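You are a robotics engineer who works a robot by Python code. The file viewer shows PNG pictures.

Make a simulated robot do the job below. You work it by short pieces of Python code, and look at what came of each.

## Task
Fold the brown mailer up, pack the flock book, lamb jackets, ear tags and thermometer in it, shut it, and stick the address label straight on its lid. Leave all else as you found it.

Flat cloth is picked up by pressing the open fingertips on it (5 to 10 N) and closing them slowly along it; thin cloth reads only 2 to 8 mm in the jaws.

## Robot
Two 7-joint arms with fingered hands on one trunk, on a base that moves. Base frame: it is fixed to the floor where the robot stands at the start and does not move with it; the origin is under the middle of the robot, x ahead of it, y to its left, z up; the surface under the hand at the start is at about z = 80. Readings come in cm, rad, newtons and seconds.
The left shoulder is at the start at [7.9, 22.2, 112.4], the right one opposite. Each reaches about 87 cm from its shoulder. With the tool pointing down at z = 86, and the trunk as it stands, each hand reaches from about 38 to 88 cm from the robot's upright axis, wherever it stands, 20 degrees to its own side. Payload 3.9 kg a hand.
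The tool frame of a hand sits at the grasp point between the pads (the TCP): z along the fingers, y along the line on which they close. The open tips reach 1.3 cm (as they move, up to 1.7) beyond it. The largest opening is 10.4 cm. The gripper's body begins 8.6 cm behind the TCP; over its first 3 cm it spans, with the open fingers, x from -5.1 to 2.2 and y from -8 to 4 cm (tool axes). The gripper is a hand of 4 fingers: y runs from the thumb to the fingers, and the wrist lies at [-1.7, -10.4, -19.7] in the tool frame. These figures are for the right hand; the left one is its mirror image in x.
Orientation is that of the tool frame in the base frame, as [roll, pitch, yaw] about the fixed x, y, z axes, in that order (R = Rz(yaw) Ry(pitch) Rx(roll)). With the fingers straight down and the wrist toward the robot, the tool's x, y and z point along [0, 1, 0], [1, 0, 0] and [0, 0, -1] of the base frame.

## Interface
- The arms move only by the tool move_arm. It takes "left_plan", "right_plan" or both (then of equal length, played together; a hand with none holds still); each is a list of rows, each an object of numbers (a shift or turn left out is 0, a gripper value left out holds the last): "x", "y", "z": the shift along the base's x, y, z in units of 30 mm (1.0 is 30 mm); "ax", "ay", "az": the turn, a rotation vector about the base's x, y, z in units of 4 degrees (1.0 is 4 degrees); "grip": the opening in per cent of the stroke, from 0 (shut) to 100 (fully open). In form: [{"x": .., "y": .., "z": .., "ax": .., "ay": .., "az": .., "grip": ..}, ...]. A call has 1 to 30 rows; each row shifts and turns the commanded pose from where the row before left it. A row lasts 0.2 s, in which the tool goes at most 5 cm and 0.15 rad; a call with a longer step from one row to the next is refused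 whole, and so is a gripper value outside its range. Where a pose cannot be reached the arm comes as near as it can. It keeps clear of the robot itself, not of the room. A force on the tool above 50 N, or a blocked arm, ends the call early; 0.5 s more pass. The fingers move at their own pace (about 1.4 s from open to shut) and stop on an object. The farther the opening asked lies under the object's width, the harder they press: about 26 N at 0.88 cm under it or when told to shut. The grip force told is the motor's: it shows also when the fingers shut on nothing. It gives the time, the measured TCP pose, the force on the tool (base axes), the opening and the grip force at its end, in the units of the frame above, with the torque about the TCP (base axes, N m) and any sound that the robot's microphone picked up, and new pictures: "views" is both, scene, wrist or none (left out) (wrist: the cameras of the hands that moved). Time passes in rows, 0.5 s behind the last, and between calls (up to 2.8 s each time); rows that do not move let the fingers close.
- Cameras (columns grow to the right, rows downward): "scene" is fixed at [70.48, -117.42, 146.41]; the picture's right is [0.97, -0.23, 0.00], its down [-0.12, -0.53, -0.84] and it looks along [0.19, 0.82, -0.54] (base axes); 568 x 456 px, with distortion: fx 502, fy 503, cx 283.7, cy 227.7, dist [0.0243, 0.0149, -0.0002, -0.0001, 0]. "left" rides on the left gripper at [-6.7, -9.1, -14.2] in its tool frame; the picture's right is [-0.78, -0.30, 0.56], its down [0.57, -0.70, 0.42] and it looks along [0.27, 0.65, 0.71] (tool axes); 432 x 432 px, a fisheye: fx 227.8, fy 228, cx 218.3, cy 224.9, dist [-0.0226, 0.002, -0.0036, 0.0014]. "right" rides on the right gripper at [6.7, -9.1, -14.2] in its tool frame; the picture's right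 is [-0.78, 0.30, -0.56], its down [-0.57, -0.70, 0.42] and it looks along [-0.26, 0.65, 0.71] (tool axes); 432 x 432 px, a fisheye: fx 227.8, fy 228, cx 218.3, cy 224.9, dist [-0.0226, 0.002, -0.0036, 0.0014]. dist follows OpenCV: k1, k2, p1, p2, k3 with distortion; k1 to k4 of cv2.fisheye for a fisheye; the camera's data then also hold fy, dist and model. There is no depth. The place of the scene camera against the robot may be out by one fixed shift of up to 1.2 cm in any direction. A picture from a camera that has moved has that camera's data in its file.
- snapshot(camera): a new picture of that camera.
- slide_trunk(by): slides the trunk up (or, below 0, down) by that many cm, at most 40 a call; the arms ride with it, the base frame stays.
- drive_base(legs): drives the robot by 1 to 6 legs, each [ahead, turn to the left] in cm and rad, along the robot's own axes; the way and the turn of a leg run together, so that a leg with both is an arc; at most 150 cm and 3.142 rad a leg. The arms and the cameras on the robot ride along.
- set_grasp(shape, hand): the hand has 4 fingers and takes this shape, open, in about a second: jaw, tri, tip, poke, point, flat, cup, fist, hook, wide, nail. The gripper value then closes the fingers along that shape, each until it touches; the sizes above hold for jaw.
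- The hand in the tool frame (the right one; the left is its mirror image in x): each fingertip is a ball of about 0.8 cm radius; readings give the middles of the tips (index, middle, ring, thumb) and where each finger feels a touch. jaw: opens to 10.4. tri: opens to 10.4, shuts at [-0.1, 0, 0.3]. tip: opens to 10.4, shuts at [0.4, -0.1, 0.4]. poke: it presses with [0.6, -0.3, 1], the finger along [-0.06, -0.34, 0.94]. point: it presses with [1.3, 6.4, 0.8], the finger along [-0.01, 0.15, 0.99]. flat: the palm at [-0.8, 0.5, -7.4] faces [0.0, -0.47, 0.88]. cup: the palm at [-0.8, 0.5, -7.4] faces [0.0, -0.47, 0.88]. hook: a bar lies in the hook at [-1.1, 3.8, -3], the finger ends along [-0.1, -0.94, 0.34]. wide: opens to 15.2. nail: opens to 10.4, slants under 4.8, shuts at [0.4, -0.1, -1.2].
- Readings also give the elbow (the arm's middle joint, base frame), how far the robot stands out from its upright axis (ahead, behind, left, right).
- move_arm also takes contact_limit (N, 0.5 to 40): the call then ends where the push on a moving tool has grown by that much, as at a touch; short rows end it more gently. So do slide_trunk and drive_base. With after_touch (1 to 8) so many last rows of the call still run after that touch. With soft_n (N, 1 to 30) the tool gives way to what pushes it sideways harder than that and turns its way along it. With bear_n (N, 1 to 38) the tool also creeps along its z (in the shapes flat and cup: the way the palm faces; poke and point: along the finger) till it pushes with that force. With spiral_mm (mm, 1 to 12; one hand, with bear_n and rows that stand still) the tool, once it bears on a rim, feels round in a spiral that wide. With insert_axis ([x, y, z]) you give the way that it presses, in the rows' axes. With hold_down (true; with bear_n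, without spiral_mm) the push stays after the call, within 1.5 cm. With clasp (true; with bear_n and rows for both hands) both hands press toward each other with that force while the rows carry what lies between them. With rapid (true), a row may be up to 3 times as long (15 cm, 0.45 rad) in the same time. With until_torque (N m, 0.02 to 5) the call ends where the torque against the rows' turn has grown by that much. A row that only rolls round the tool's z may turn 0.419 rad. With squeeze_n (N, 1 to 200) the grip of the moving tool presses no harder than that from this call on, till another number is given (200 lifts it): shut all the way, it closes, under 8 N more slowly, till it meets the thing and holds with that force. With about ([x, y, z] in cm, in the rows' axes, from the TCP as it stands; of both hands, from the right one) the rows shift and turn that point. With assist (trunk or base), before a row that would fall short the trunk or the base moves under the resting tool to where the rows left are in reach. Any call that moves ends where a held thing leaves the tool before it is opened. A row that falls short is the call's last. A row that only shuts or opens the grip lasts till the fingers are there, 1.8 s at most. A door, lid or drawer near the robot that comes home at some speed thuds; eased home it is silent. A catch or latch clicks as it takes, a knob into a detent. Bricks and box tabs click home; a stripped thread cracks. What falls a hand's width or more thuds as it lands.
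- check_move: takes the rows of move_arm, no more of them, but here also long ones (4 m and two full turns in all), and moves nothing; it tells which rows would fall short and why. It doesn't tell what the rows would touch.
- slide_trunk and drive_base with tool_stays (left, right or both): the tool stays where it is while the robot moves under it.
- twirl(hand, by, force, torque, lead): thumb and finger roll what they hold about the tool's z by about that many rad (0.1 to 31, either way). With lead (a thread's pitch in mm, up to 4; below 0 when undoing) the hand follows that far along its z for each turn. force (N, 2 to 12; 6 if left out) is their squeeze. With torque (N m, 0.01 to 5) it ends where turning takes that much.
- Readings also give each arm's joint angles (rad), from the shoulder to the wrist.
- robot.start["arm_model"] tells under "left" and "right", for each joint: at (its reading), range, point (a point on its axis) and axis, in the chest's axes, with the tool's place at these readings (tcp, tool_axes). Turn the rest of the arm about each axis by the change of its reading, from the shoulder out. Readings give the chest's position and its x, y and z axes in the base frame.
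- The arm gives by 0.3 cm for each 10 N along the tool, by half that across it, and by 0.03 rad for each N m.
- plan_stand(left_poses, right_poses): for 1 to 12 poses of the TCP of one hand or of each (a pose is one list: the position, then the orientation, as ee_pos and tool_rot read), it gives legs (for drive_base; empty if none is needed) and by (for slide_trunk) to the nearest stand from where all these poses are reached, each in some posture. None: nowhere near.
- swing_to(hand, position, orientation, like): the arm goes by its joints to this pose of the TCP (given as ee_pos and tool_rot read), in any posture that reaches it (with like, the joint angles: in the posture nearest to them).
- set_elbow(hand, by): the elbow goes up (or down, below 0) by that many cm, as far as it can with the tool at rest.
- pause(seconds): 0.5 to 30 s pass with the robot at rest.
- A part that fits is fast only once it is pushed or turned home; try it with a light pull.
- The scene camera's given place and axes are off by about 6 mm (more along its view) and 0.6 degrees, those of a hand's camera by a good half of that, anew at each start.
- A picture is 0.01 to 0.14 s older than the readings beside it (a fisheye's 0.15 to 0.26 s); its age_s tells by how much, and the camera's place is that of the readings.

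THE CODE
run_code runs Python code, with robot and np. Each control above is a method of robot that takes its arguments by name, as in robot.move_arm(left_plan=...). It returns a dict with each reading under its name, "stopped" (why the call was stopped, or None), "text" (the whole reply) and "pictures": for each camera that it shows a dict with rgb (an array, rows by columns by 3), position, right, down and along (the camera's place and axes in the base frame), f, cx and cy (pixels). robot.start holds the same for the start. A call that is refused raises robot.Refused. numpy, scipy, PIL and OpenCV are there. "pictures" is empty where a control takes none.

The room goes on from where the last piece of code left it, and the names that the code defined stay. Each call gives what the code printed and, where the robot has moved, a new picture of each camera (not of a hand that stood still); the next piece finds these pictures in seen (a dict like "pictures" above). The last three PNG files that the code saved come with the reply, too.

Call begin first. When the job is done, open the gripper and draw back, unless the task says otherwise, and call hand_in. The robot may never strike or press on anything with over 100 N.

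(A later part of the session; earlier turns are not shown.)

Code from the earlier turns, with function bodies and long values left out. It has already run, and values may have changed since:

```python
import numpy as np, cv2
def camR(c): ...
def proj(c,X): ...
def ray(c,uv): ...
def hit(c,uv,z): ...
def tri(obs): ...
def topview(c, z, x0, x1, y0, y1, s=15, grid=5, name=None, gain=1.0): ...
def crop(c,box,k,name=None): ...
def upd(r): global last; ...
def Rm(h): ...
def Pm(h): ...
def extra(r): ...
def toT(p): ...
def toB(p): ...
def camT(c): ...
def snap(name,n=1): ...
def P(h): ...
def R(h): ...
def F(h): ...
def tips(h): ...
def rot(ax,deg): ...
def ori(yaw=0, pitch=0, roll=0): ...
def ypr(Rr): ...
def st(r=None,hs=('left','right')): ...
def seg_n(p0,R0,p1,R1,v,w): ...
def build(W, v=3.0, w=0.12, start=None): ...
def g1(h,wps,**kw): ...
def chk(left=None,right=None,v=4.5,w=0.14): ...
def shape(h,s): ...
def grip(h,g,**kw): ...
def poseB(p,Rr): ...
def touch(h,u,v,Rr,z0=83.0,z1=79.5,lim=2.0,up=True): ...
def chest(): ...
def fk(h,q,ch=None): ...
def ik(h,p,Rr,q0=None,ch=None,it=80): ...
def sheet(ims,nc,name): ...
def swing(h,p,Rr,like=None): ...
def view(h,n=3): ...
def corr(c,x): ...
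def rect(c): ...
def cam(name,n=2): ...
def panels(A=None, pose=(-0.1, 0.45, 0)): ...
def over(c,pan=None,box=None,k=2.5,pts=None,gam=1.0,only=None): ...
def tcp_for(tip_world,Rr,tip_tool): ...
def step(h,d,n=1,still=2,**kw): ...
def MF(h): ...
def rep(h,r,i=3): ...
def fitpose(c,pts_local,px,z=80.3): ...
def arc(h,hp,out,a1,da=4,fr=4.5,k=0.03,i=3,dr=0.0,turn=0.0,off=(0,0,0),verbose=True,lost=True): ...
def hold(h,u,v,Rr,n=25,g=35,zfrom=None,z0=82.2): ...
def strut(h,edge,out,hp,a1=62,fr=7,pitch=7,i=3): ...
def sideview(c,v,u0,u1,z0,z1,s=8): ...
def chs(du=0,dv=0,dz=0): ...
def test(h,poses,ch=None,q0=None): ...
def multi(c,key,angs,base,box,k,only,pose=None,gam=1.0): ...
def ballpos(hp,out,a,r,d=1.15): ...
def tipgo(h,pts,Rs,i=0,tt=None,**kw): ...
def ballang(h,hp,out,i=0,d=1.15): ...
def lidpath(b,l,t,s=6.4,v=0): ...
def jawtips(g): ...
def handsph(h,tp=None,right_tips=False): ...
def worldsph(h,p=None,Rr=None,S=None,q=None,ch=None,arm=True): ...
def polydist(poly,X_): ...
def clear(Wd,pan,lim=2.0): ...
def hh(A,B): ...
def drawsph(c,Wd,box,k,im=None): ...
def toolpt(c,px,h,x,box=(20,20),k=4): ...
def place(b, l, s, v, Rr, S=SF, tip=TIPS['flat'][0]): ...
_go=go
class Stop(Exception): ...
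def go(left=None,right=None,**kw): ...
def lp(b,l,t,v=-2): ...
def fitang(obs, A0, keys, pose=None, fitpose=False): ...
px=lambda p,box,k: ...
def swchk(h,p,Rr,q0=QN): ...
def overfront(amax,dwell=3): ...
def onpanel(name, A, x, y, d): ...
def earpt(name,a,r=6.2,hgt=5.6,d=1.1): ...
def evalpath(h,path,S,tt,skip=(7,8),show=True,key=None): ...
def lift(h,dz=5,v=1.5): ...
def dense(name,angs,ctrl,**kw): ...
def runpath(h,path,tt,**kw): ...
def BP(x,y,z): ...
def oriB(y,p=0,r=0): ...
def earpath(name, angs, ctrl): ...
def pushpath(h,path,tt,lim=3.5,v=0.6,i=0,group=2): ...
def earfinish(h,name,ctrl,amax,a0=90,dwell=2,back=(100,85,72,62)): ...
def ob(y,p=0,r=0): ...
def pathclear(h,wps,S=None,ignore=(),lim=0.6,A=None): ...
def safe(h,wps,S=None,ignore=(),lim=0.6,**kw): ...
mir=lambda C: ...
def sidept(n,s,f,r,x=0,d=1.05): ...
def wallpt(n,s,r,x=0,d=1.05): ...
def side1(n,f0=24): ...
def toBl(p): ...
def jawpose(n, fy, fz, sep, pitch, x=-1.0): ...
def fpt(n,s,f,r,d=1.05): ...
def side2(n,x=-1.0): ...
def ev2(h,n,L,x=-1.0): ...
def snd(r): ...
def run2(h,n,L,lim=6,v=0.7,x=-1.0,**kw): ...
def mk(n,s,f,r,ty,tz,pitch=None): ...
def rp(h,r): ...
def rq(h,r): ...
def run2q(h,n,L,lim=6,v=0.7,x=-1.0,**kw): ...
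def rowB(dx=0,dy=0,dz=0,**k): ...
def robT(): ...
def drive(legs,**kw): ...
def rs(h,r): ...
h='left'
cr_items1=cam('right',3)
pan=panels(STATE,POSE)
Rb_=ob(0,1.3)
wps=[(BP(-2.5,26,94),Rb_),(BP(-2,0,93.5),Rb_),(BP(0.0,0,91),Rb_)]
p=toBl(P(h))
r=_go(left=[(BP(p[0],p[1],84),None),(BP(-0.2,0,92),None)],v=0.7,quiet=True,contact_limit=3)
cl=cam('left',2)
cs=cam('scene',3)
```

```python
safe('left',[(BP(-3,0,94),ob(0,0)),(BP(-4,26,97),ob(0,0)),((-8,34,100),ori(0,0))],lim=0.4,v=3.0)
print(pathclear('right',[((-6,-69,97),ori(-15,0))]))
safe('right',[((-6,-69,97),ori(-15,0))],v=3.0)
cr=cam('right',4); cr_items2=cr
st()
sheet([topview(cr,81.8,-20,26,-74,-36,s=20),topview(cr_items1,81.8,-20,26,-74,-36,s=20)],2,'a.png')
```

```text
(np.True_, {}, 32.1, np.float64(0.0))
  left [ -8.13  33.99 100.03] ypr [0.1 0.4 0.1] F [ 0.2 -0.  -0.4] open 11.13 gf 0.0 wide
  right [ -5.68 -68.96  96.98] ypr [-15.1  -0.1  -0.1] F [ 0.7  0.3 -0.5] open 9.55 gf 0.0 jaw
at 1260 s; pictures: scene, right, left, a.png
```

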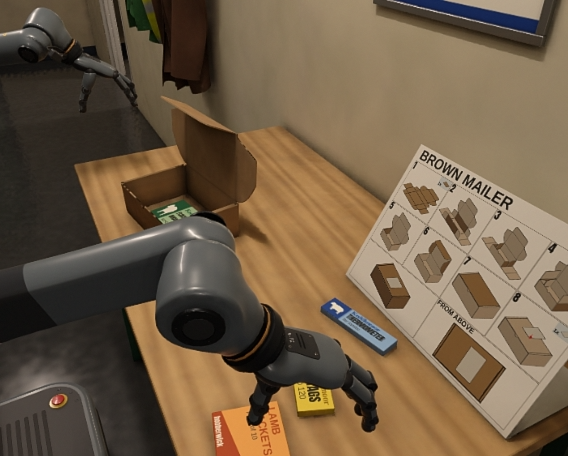

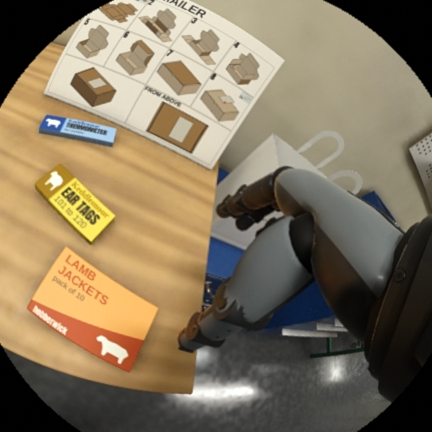

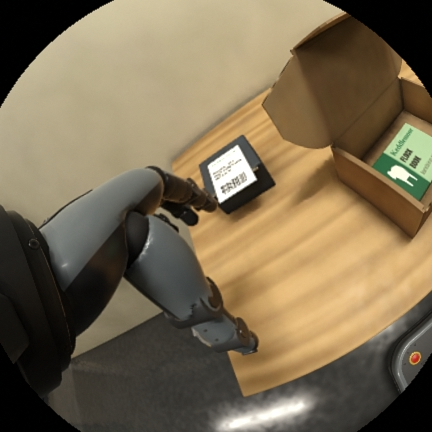

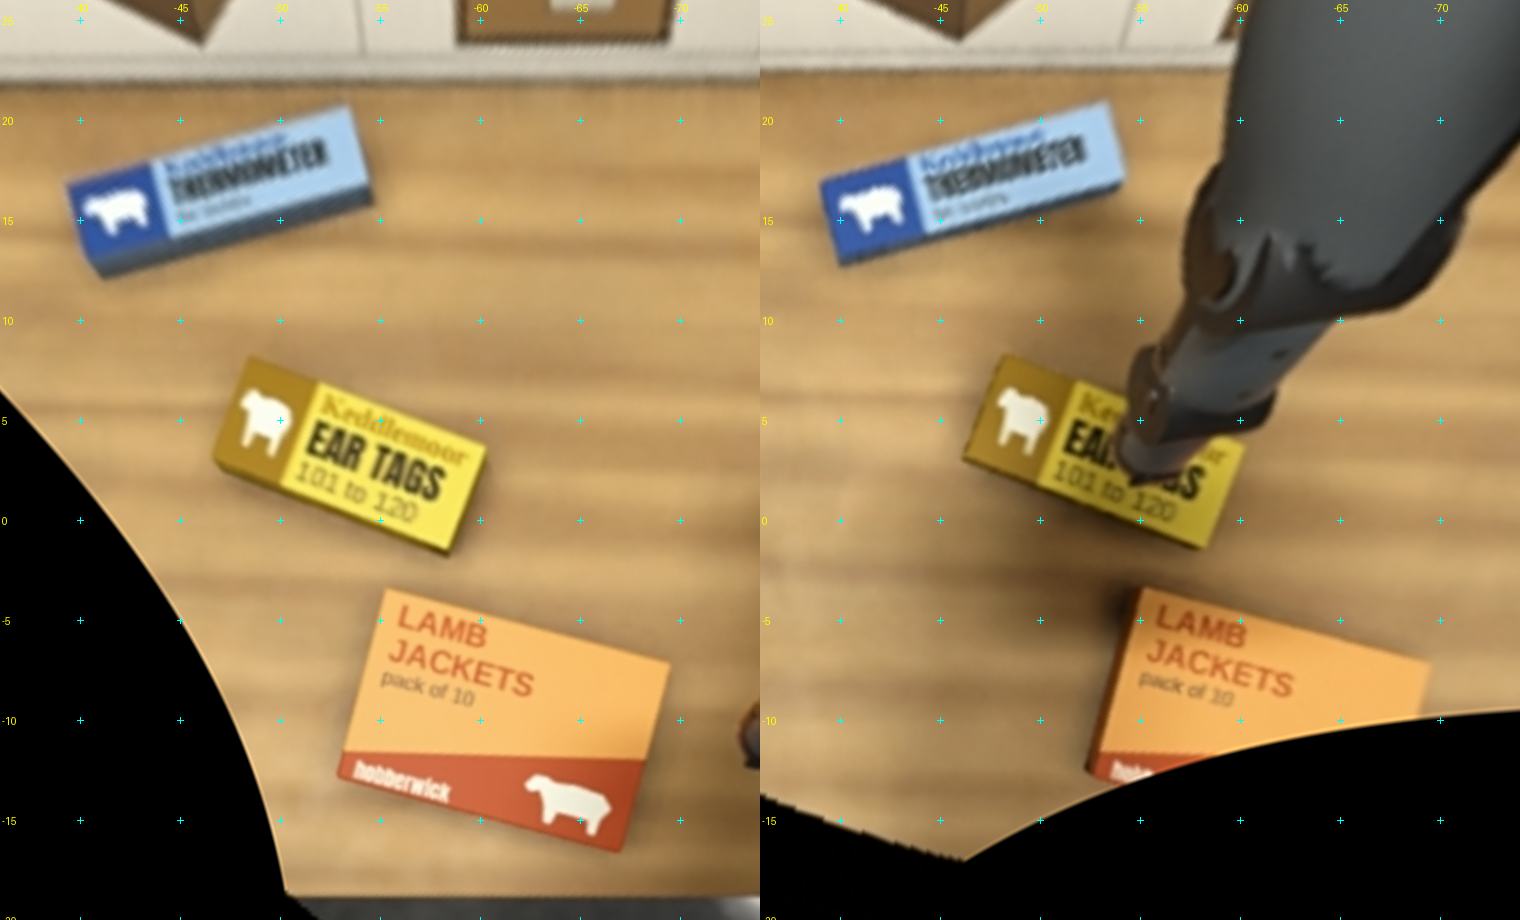

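```python
def tv2px(c,cr_,z=81.8,u1=26,v1=-36,s=20):
    return proj(c,np.array([u1-cr_[1]/s,v1-cr_[0]/s,z]))
IT={'jack':[((386,589),(382,588)),((671,663),(670,663))],
    'tags':[((250,356),(244,354)),((447,546),(445,546)),((213,456),(204,458))],
    'therm':[((66,183),(60,182)),((348,105),(348,100)),((370,185),(367,180)),((85,263),(80,263))]}
for k,L in IT.items():
    for a,b in L:
        X_,e=tri([(cr_items2,tv2px(cr_items2,a)),(cr_items1,tv2px(cr_items1,b))]); print(k,X_,e)
print(cr_items1['position'],cr_items2['position'])
cs=cam('scene',4)
def rect(c,l,w,yaw,z):
    Rz=rot('z',yaw); return np.array([np.r_[c,z]+Rz@np.array([a*w/2,b*l/2,0]) for a,b in((1,1),(1,-1),(-1,-1),(-1,1))])
pp={'t':rect((16.8,-46.9),14.7,4.15,15.4,81.6),'t0':rect((16.8,-46.9),14.7,4.15,15.4,80),'e':rect((3.45,-53.45),12.6,5.35,-21,81.6),'e0':rect((3.45,-53.45),12.6,5.35,-21,80),'j':rect((-10,-61.2),14.7,9.75,-14.7,81.8),'j0':rect((-10,-61.2),14.7,9.75,-14.7,80)}
over(cr_items2,pp,(20,100,180,260),5.5).save('a.png')
```

```text
jack [ -3.38 -55.25  81.51] [array([-0.1,  0.1]), array([ 0.1, -0.1])]
jack [ -7.15 -69.57  81.74] [array([-0. ,  0.1]), array([ 0.1, -0. ])]
tags [  8.48 -48.32  81.37] [array([-0.1,  0.1]), array([ 0.2, -0.1])]
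tags [ -1.27 -58.34  81.67] [array([-0.1,  0.1]), array([ 0.1, -0.1])]
tags [  3.33 -46.37  81.3 ] [array([-0.7,  0.6]), array([ 0.8, -0.5])]
therm [ 17.21 -39.01  81.39] [array([-0.2,  0.2]), array([ 0.3, -0.1])]
therm [ 21.01 -53.4   81.67] [array([ 0.3, -0.3]), array([-0.4,  0.2])]
therm [ 17.15 -54.46  81.47] [array([ 0.2, -0.2]), array([-0.3,  0.1])]
therm [ 13.07 -40.02  81.48] [array([-0.2,  0.2]), array([ 0.3, -0.2])]
[ -3.02 -40.22 114.14] [-12.9  -60.   111.04]
at 1262 s; pictures: a.png
```

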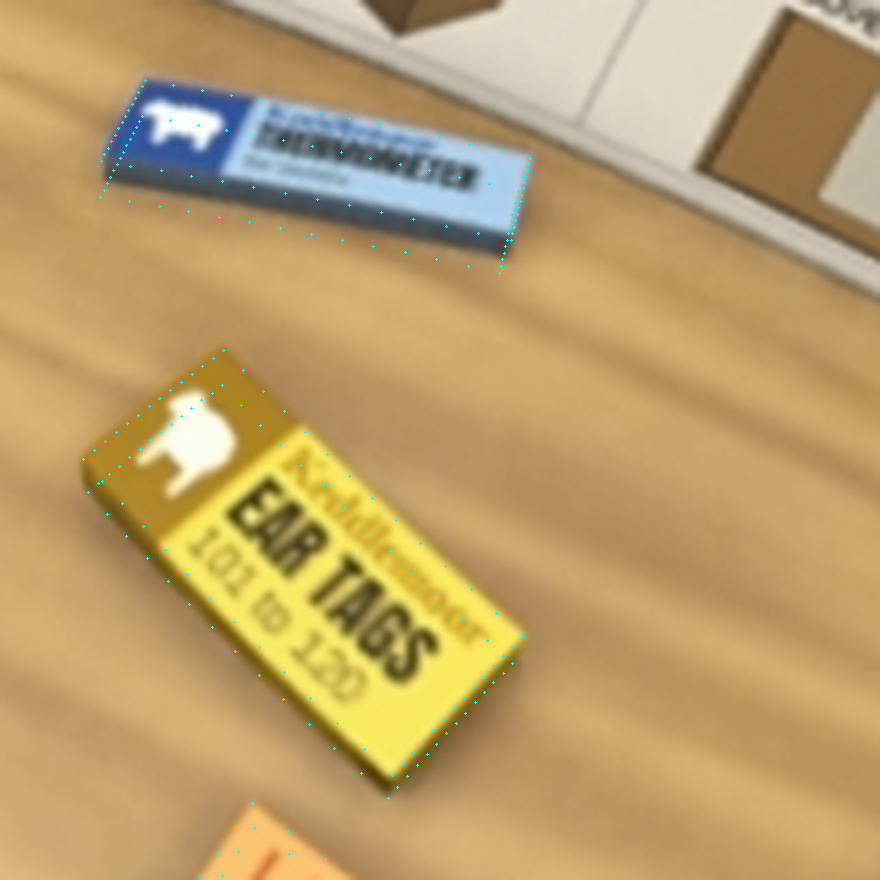

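```python
h='right'
shape(h,'wide'); grip(h,76,squeeze_n=15)
def pick(h,c,yaw,gclose,zc,name='c.png',pitch=1.3,sq=15):
    Rr=ori(yaw,pitch)
    r=g1(h,[((c[0],c[1],90),Rr)],v=2.5,quiet=True)
    r=g1(h,[((c[0],c[1],84.5),Rr)],v=1.5,quiet=True,contact_limit=3); rs(h,r)
    return Rr
Rj=pick(h,(-9.95,-61.0),-14.7,50,0)
print(tips(h))
cr=cam('right',3)
pp={'j':rect((-9.95,-61.15),14.8,9.85,-14.7,81.6)}
over(cr,pp,None,2,pts=[[t[0],t[1],81.6] for t in tips(h)]).save('c.png')
```

```text
t 1271.4 [-10.   -60.9   84.48] F [ 0.9  0.3 -0.4] open 11.58 gf 0.0 None []
[[ -3.49 -61.29  84.58]
 [ -3.92 -63.61  84.57]
 [ -4.55 -65.95  84.98]
 [-16.33 -59.2   84.58]]
at 1271 s; pictures: scene, right, c.png
```

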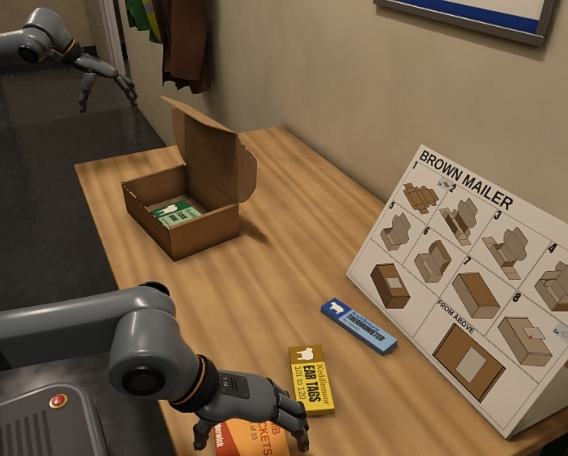

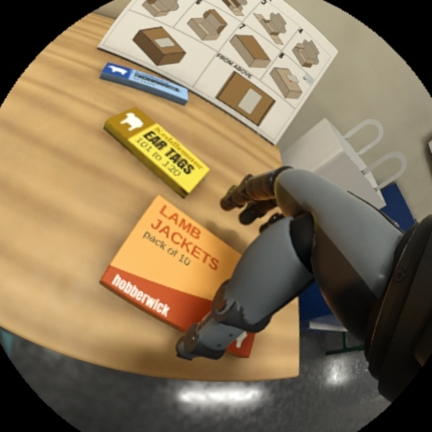

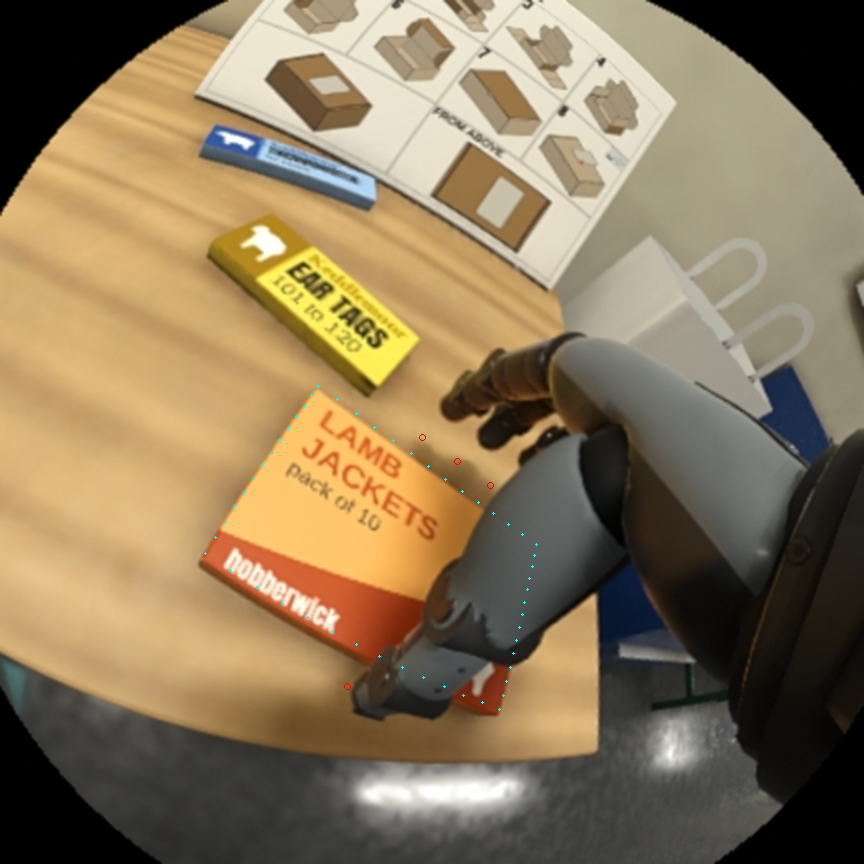

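```python
def grab(h,c,Rr,gclose,up=0.45,sq=15,zlow=80.3):
    r=g1(h,[((c[0],c[1],82.6),Rr)],v=0.8,quiet=True,contact_limit=3); rs(h,r)
    if r['stopped']: raise Stop('early')
    r=g1(h,[((c[0],c[1],zlow),Rr)],v=0.2,quiet=True,contact_limit=2.5); rs(h,r); print(tips(h)[:,2])
    if tips(h)[:,2].min()>81.1: raise Stop('high')
    z=P(h)[2]
    r=g1(h,[((c[0],c[1],z+up),Rr)],v=0.3,quiet=True)
    r=upd(robot.move_arm(**{h+'_plan':[{'grip':float(gclose)}]+[{}]*3},squeeze_n=sq)); rs(h,r); zg=P(h)[2]
    r=g1(h,[(P(h)+[0,0,3],None)],v=0.6,quiet=True); rs(h,r)
    return zg
zg=grab(h,(-10.05,-61.0),Rj,52)
cr=cam('right',2); cs=cam('scene',2)
sheet([crop(cr,(60,130,340,410),2.8),crop(cs,(170,340,330,456),5)],2,'c.png')
```

```text
t 1272.6 [ -9.95 -61.06  82.56] F [0.  0.  0.6] open 11.58 gf 0.0 None []
t 1275.6 [-10.17 -61.03  80.75] F [ 0.3 -0.9 -0.2] open 11.58 gf 0.1 [None, None, None, [-0.1, -6.58, 0.65]] ["stopped in row 12 (right hand): the force on the tool changed by as much as was asked; the commanded pose now lies on the row's line, as far along as the tool got"]
[80.91 80.88 81.28 80.8 ]
t 1277.8 [-10.08 -60.82  81.27] F [-0.3  1.1  2.4] open 9.71 gf 14.6 [[1.19, 4.84, -0.07], [-1.11, 4.86, 0.46], [-3.4, 4.79, 0.13], [0.08, -5.03, -0.32]] []
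t 1279.2 [ -9.93 -60.89  84.19] F [-0.3  0.6 -0.8] open 9.7 gf 15.6 [[1.19, 4.85, -0.08], [-1.05, 4.86, 0.42], [-3.38, 4.83, -0.01], [0.11, -4.97, -0.31]] []
at 1279 s; pictures: scene, right, c.png
```

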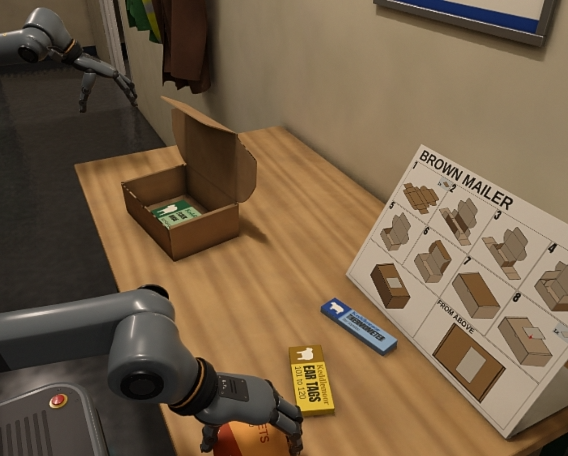

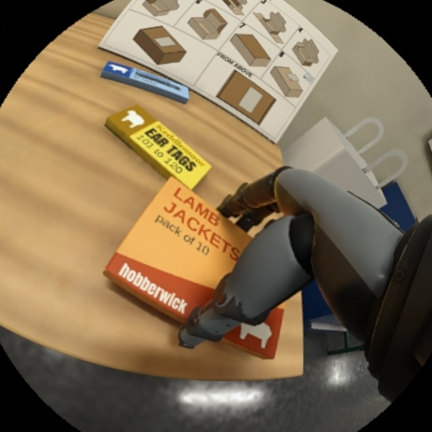

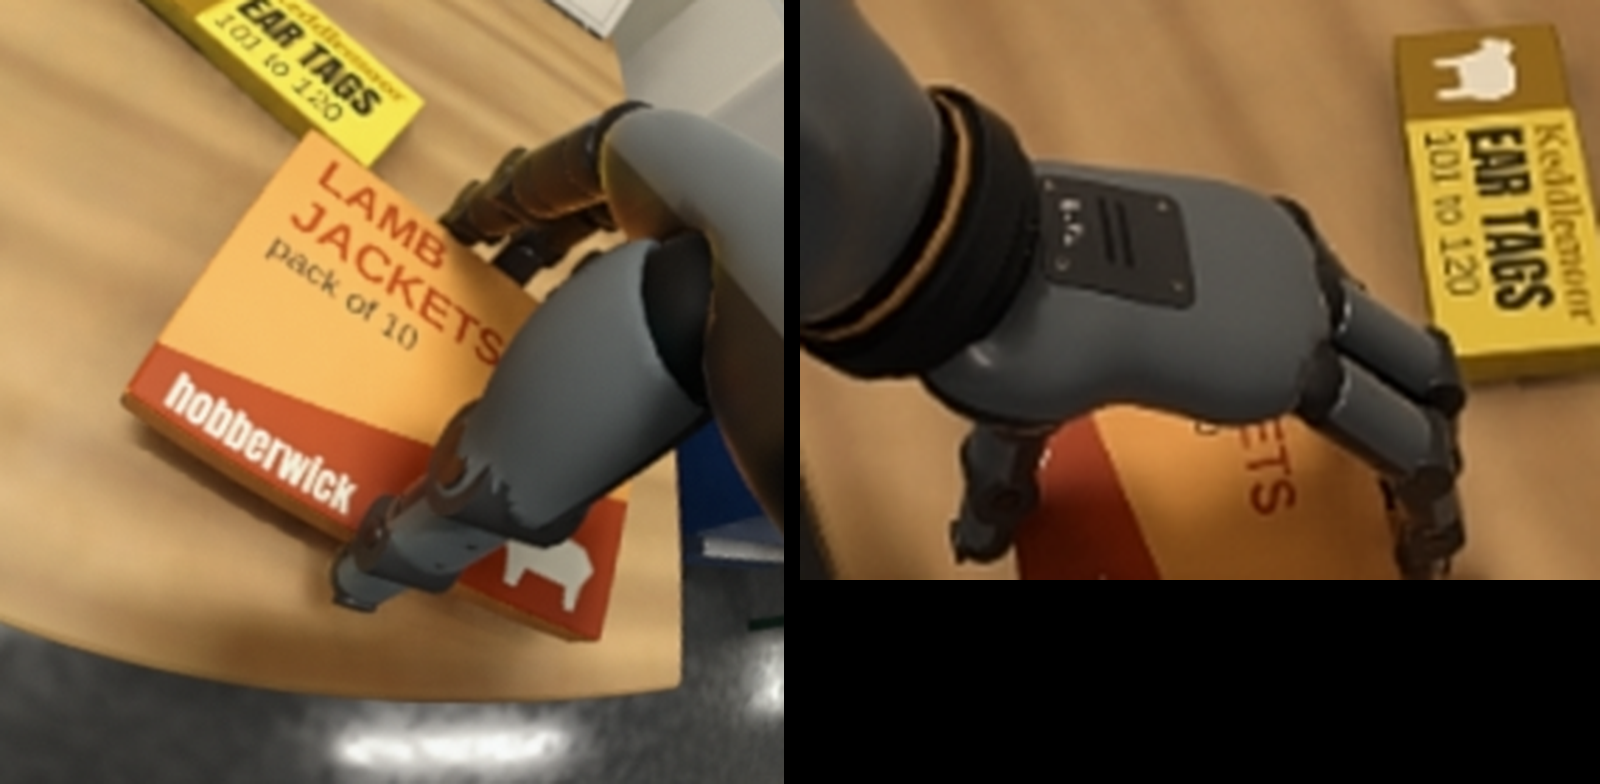

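```python
def put(h,x,y,ztcp,gopen,yaw=0,pitch=1.3):
    Rr=ob(yaw,pitch)
    wps=[(np.r_[P(h)[:2],93.5],None),(BP(-4,-28,94),Rr),(BP(min(x,-2),y,93.5),Rr),(BP(x,y,91.5),Rr)]
    r=safe(h,wps,lim=0.4,v=2.5,ignore=('table',)); rs(h,r)
    r=g1(h,[(BP(x,y,ztcp+1.0),Rr)],v=0.7,quiet=True,contact_limit=2.5); rs(h,r)
    if r['stopped']: raise Stop('early')
    r=g1(h,[(BP(x,y,ztcp-0.4),Rr)],v=0.15,quiet=True,contact_limit=3); rs(h,r)
    if abs(P(h)[2]-ztcp)>0.6: raise Stop('height')
    r=upd(robot.move_arm(**{h+'_plan':[{'grip':float(gopen)}]+[{}]*2})); rs(h,r)
    p=toBl(P(h))
    r=_go(**{h:[(BP(p[0],p[1],p[2]+2.5),None),(BP(min(p[0],-0.2),p[1],92.5),None)]},v=0.7,quiet=True,contact_limit=3); rs(h,r)
put(h,0.0,0.0,82.8,71)
cr=cam('right',2); cs=cam('scene',3)
sheet([over(cr,pan,None,1.8,only=['floor','front','back']),crop(cs,(90,70,310,300),3.4)],2,'c.png')
```

```text
t 1286.8 [-1.12  1.5  91.73] F [-0.5 -0.4 -1.1] open 9.51 gf 15.1 [[1.18, 4.86, -0.03], [-1.11, 4.93, 0.41], [-3.34, 4.96, -0.11], [0.11, -4.99, -0.12]] []
t 1290.4 [-1.2   1.83 83.49] F [-0.1 -0.2 -0.2] open 9.56 gf 14.7 [[1.18, 4.86, 0.15], [-1.07, 4.88, 0.4], [-3.34, 4.87, -0.05], [0.02, -5.02, -0.07]] []
t 1292.4 [-1.12  1.62 83.03] F [-0.  -0.1  1.1] open 9.24 gf 15.0 [[1.19, 4.91, 0.07], [-1.1, 4.85, 0.38], [-3.39, 4.93, -0.01], [0.01, -4.94, -0.21]] ["stopped in row 7 (right hand): the force on the tool changed by as much as was asked; the commanded pose now lies on the row's line, as far along as the tool got"]
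t 1294.3 [-1.14  1.59 83.  ] F [ 0.1 -0.  -0.6] open 10.59 gf 0.2 [[1.25, 4.89, -0.06], None, None, None] []
t 1298.6 [-1.14  1.6  92.35] F [ 0.2  0.5 -0.5] open 10.69 gf 0.1 None []
at 1299 s; pictures: scene, right, c.png
```

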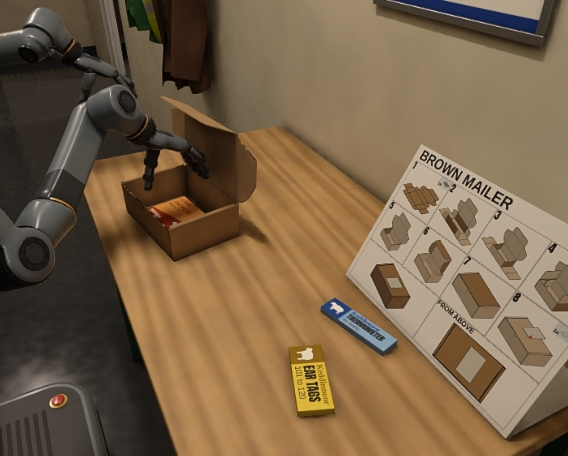

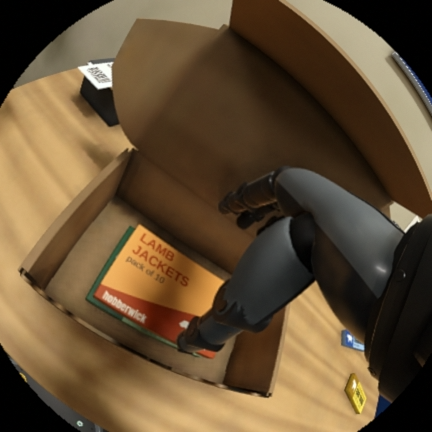

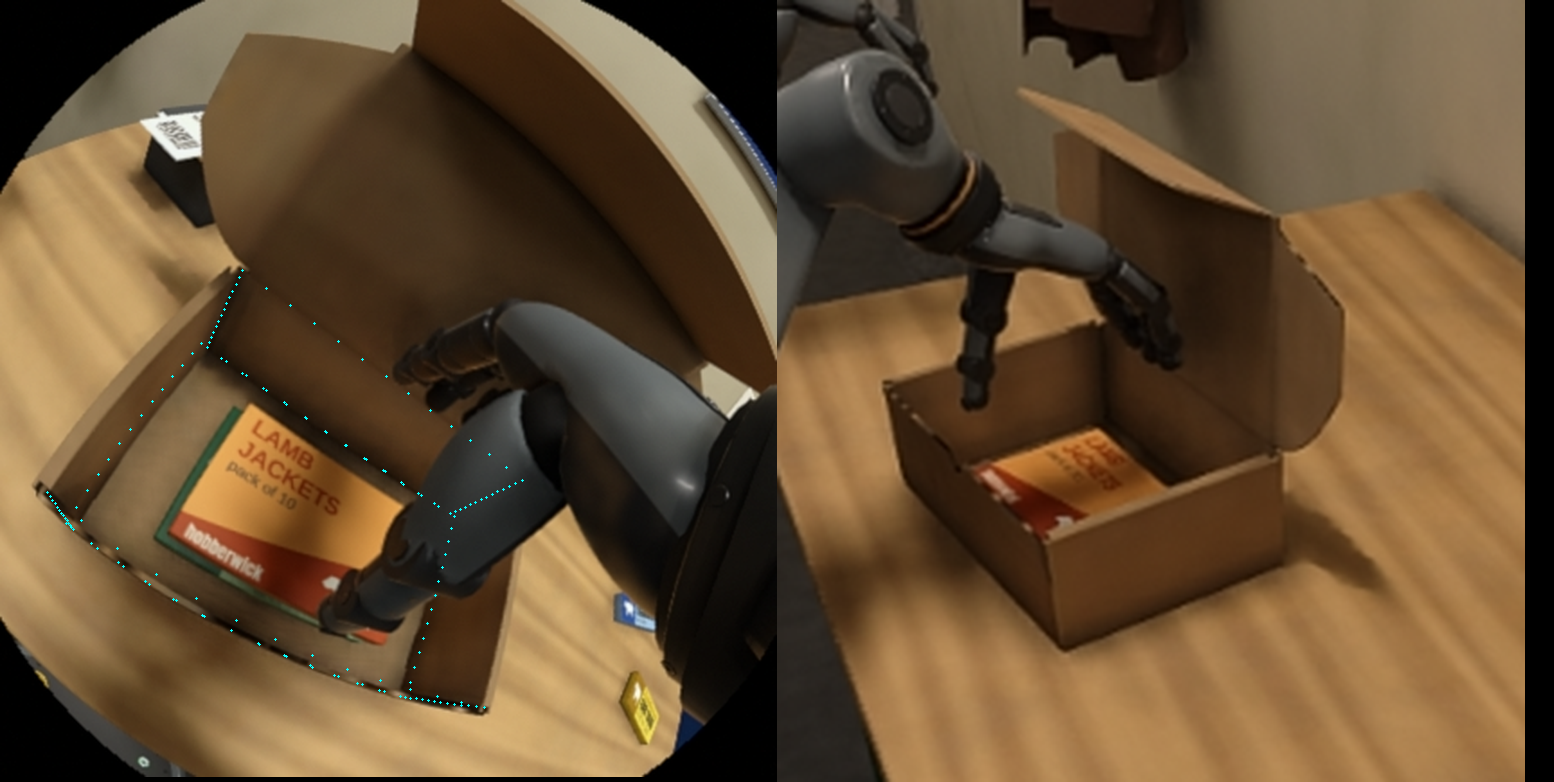

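```python
def away(h):
    safe(h,[(BP(-3,0,94),ob(0,0)),(BP(-4,-28,95),ob(0,0))],lim=0.4,v=3.0)
away(h)
shape(h,'jaw'); grip(h,68,squeeze_n=12)
Re=pick(h,(3.5,-53.3),-21,30,0)
cr=cam('right',3)
pp={'j':rect((3.55,-53.35),12.8,5.45,-21,81.3)}
over(cr,pp,None,2,pts=[[t[0],t[1],81.3] for t in tips(h)]).save('c.png')
```

```text
t 1308.9 [  3.47 -53.21  84.58] F [0.7 0.2 0.7] open 7.12 gf 0.0 None []
at 1309 s; pictures: scene, right, c.png
```

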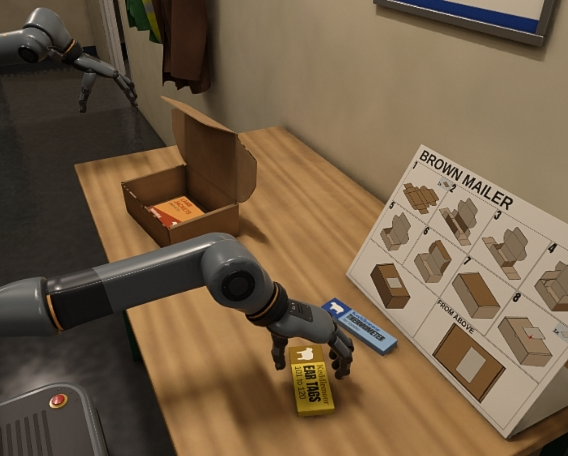

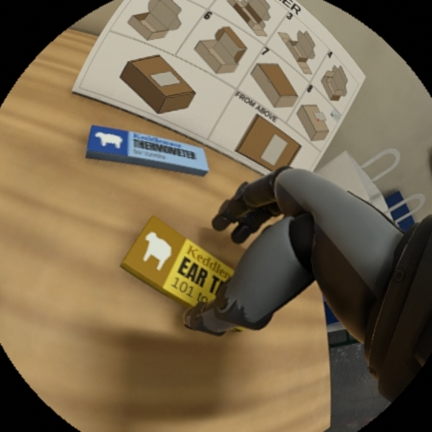

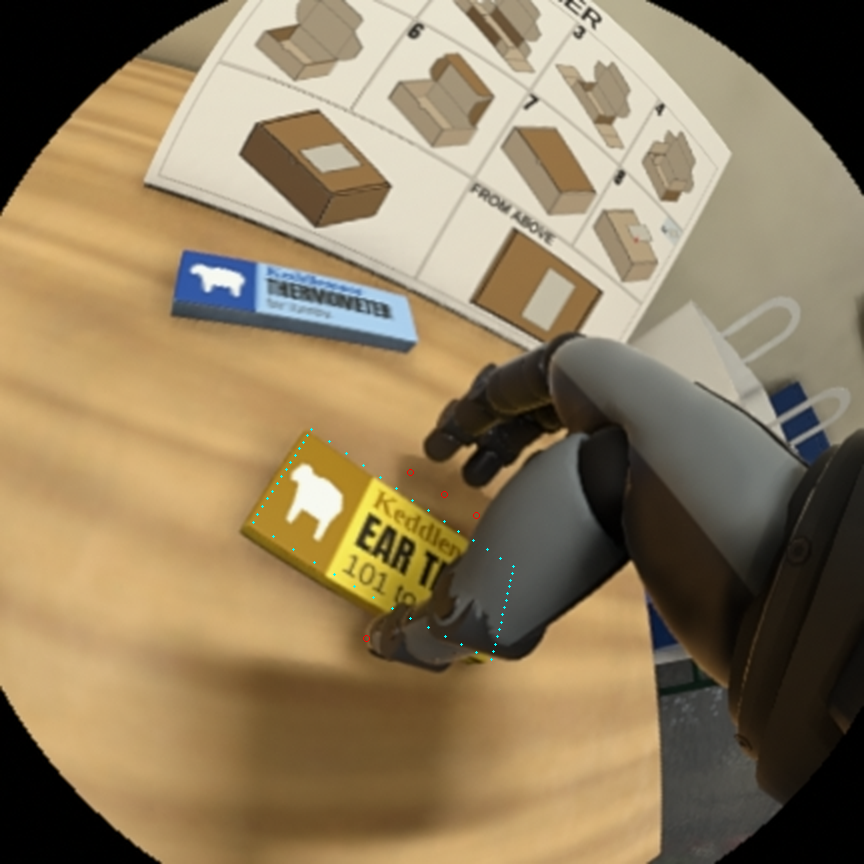

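```python
zg=grab(h,(3.4,-53.25),Re,35,up=0.15,sq=12)
print(zg)
put(h,0.2,0.0,zg+0.35+1.2+1.65,64)
cr=cam('right',2); cs=cam('scene',3)
sheet([over(cr,pan,None,1.8,only=['floor','front','back']),crop(cs,(90,70,310,300),3.4)],2,'c.png')
```

```text
t 1310.2 [  3.35 -53.31  82.45] F [-0.8  0.3  0.2] open 7.12 gf 0.0 None []
t 1312.4 [  3.55 -53.33  81.26] F [-0.4 -0.7  0.5] open 7.17 gf 0.1 None ["stopped in row 9 (right hand): the force on the tool changed by as much as was asked; the commanded pose now lies on the row's line, as far along as the tool got"]
[80.95 80.96 81.23 80.85]
t 1314.5 [  3.3  -53.13  81.55] F [-0.1  0.8  0. ] open 4.93 gf 11.9 [[1.03, 2.59, 0.43], [-1.09, 2.58, 0.41], [-3.23, 2.64, 0.19], [-0.04, -2.86, 0.33]] []
t 1315.9 [  3.39 -53.17  84.45] F [-0.6 -0.2 -0.7] open 4.93 gf 11.6 [[1.02, 2.67, 0.38], [-1.16, 2.66, 0.42], [-3.19, 2.66, 0.24], [-0.04, -2.88, 0.25]] []
81.55
t 1322.3 [-0.98  1.76 91.64] F [-0.2  0.4 -0.2] open 4.88 gf 12.0 [[1.03, 2.57, 0.36], [-1.03, 2.69, 0.48], [-3.13, 2.75, 0.24], [-0.02, -2.88, 0.3]] []
t 1325.0 [-0.73  1.59 85.79] F [-0.8 -0.1 -0.6] open 4.9 gf 11.6 [[0.93, 2.66, 0.37], [-1.09, 2.62, 0.38], [-3.27, 2.61, 0.18], [0.04, -2.85, 0.33]] []
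t 1327.2 [-0.72  1.79 84.47] F [-0.  -0.2  1.3] open 4.94 gf 12.1 [[1.09, 2.71, 0.45], [-1.17, 2.59, 0.32], [-3.25, 2.65, 0.31], [-0.02, -2.93, 0.28]] []
t 1328.8 [-0.9   1.78 84.19] F [ 0.9  0.4 -0.9] open 6.77 gf 0.0 None []
t 1332.6 [-1.24  1.61 92.84] F [0.2 0.4 1.2] open 6.72 gf 0.1 None []
at 1333 s; pictures: scene, right, c.png
```

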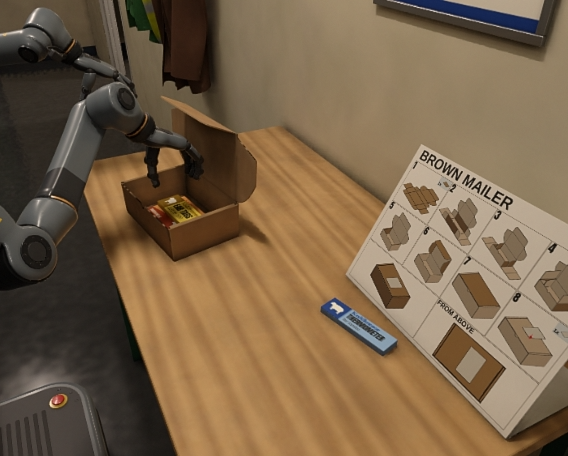

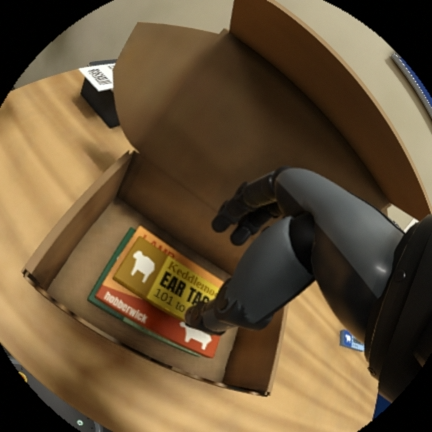

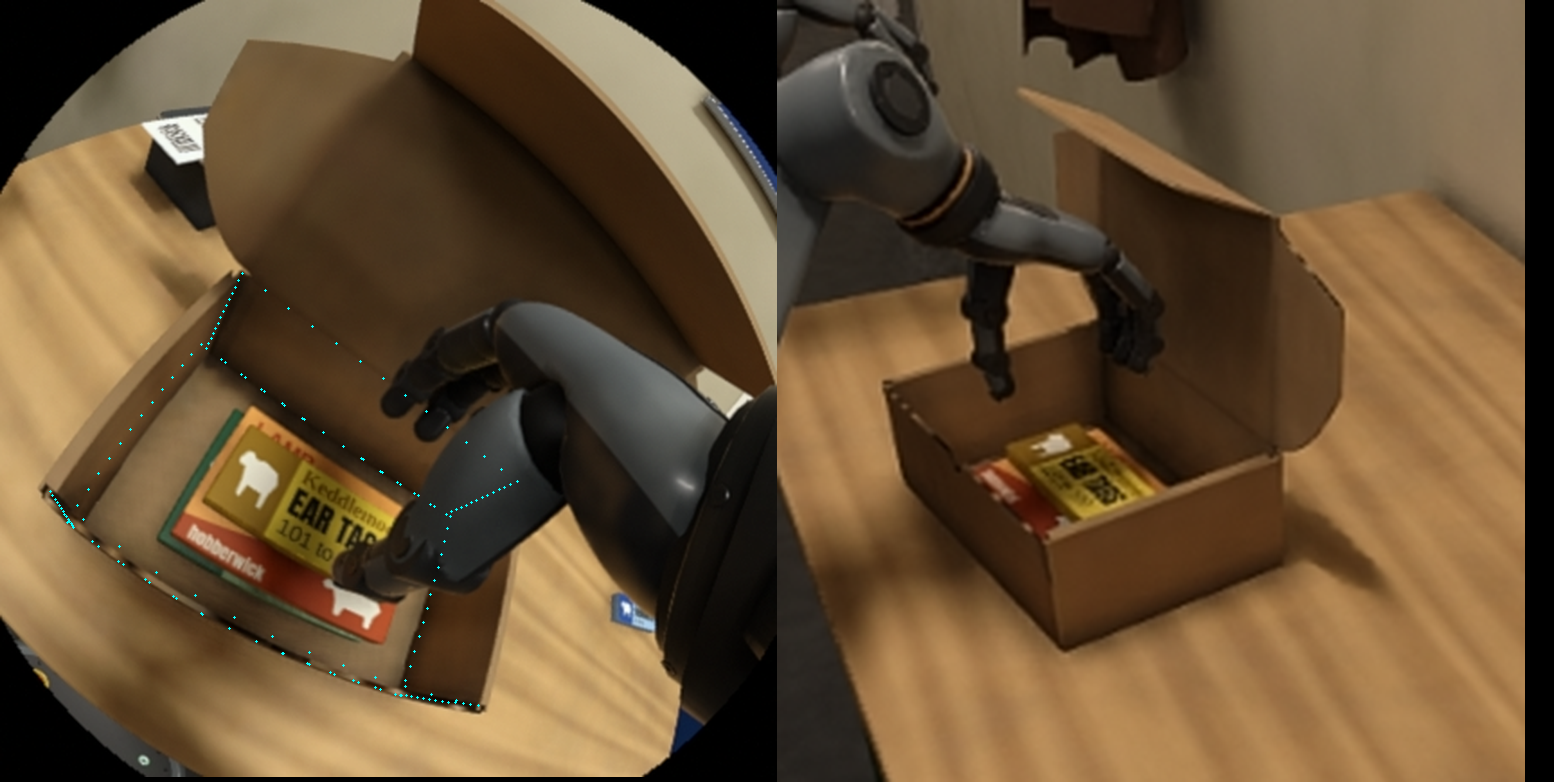

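```python
away(h)
grip(h,56)
print(pathclear(h,[((17.0,-46.6,90),ori(15.4,1.3)),((17.0,-46.6,81.5),ori(15.4,1.3))],ignore=('table',)))
print(chk(right=[((17.0,-46.6,90),ori(15.4,1.3)),((17.0,-46.6,81.3),ori(15.4,1.3))])[:400])
```

```text
(np.True_, {'BOARD': (2.0, 26, 18)}, 32.0, np.float64(0.0))
every row is in reach
right fingertips at the last pose, as now bent (base frame): [[101.5, -53.3, 80.9], [102.6, -55.1, 80.9], [103.7, -57.0, 81.3], [95.5, -57.8, 80.8]]
at 1336 s; pictures: scene, right
```

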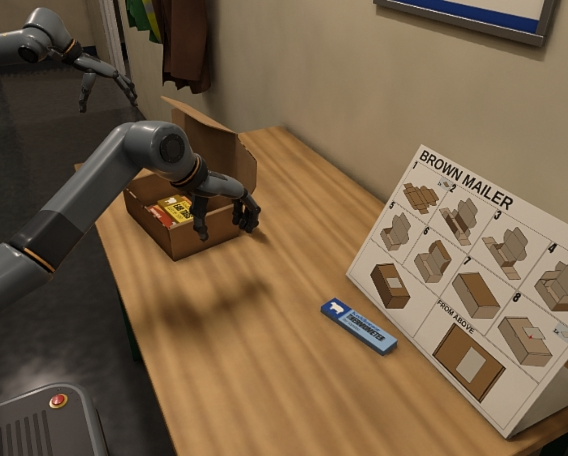

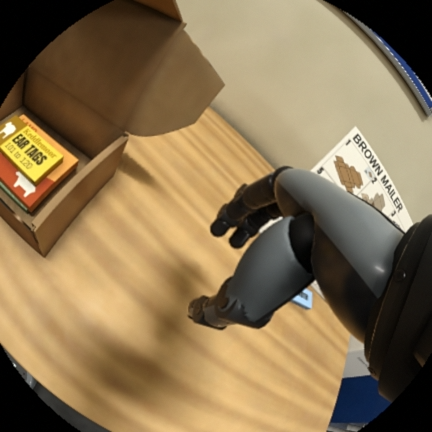

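```python
Rt=pick(h,(16.95,-46.6),15.4,30,0)
cr=cam('right',3)
pp={'j':rect((17.1,-46.7),14.9,4.2,15.4,81.4)}
over(cr,pp,None,2,pts=[[t[0],t[1],81.4] for t in tips(h)]).save('c.png')
```

```text
t 1341.8 [ 16.77 -46.55  84.29] F [-1.   0.   0.4] open 5.87 gf 0.0 None []
at 1342 s; pictures: scene, right, c.png
```

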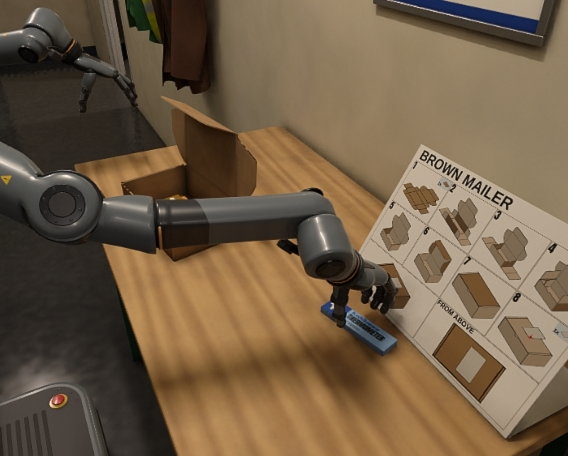

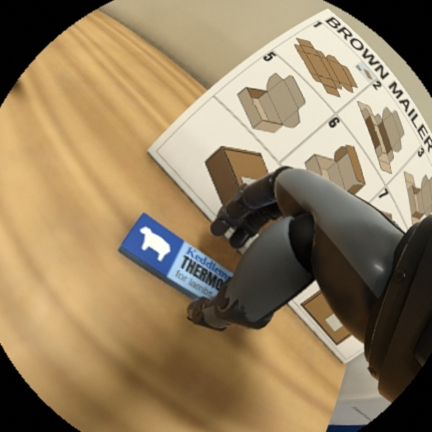

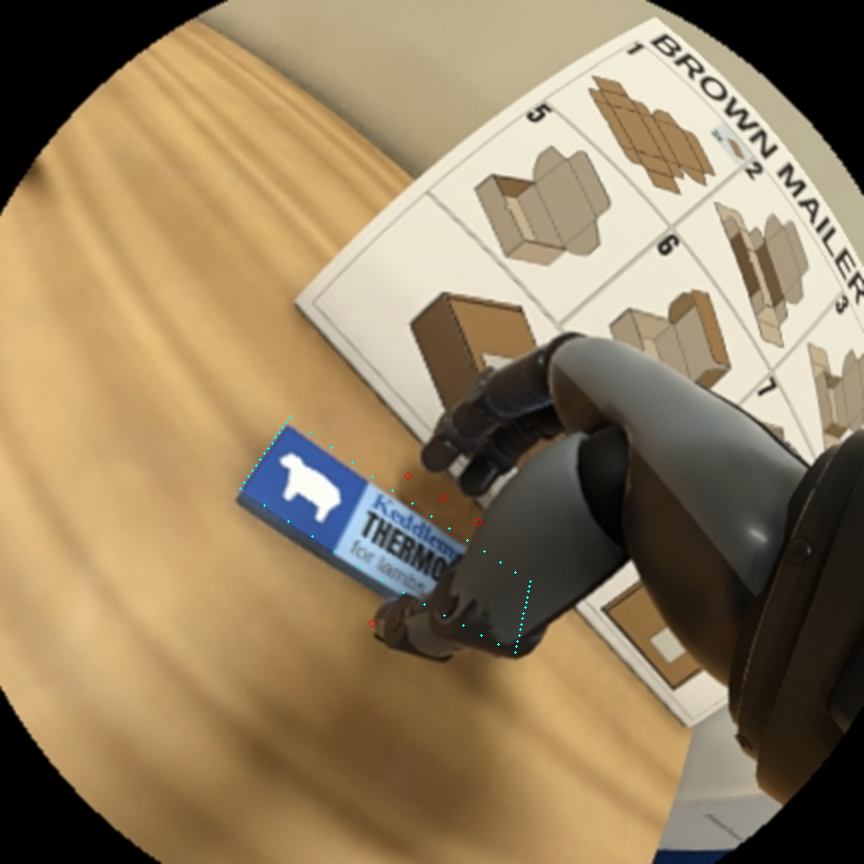

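```python
zg=grab(h,(16.8,-46.6),Rt,25,up=0.1,sq=12)
print(zg)
g1(h,[((14,-46,92),None),((4,-38,94),None)],v=2.5,quiet=True)
put(h,0.2,0.0,zg+2.9+1.3,52)
cr=cam('right',2); cs=cam('scene',3)
sheet([over(cr,pan,None,1.8,only=['floor','front','back']),crop(cs,(90,70,310,300),3.4)],2,'c.png')
```

```text
t 1342.9 [ 16.92 -46.63  82.71] F [ 0.3 -0.3  0.7] open 5.87 gf 0.1 None []
t 1345.2 [ 16.88 -46.75  81.35] F [ 0.1  0.3 -0.1] open 5.84 gf 0.1 None ["stopped in row 9 (right hand): the force on the tool changed by as much as was asked; the commanded pose now lies on the row's line, as far along as the tool got"]
[81.01 81.05 81.45 80.95]
t 1347.3 [ 16.79 -46.63  81.32] F [0.5 0.6 1.1] open 3.34 gf 12.3 [[0.9, 1.86, 0.42], [-1.04, 1.82, 0.44], [-3.2, 1.81, -0.03], [0.05, -2.07, 0.36]] []
t 1348.8 [ 16.85 -46.6   84.52] F [-0.2  0.1 -0.6] open 3.35 gf 12.0 [[0.9, 1.81, 0.32], [-1.08, 1.79, 0.35], [-3.2, 1.8, 0.04], [0.06, -2.19, 0.31]] []
81.32
t 1355.8 [-0.84  1.8  91.57] F [ 0.  -0.3 -0.3] open 3.32 gf 11.9 [[0.84, 1.94, 0.3], [-1.12, 1.81, 0.45], [-3.24, 1.86, 0.1], [-0.01, -2.1, 0.33]] []
t 1358.1 [-0.86  1.76 86.52] F [ 0.4  0.1 -0.3] open 3.36 gf 12.3 [[0.84, 1.79, 0.33], [-1.2, 1.83, 0.41], [-3.25, 1.78, -0.02], [-0.03, -2.1, 0.28]] []
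t 1360.2 [-0.91  1.76 85.67] F [-0.1 -0.5  0.7] open 3.36 gf 12.0 [[0.88, 1.85, 0.44], [-1.16, 1.77, 0.41], [-3.12, 1.8, -0.01], [0.03, -2.09, 0.25]] ["stopped in row 8 (right hand): the force on the tool changed by as much as was asked; the commanded pose now lies on the row's line, as far along as the tool got"]
t 1362.0 [-0.88  1.77 85.65] F [0.5 0.1 0.4] open 5.38 gf 0.1 None []
t 1365.2 [-1.26  1.69 92.55] F [ 0.8 -0.3 -0.4] open 5.38 gf 0.0 None []
at 1365 s; pictures: scene, right, c.png
```

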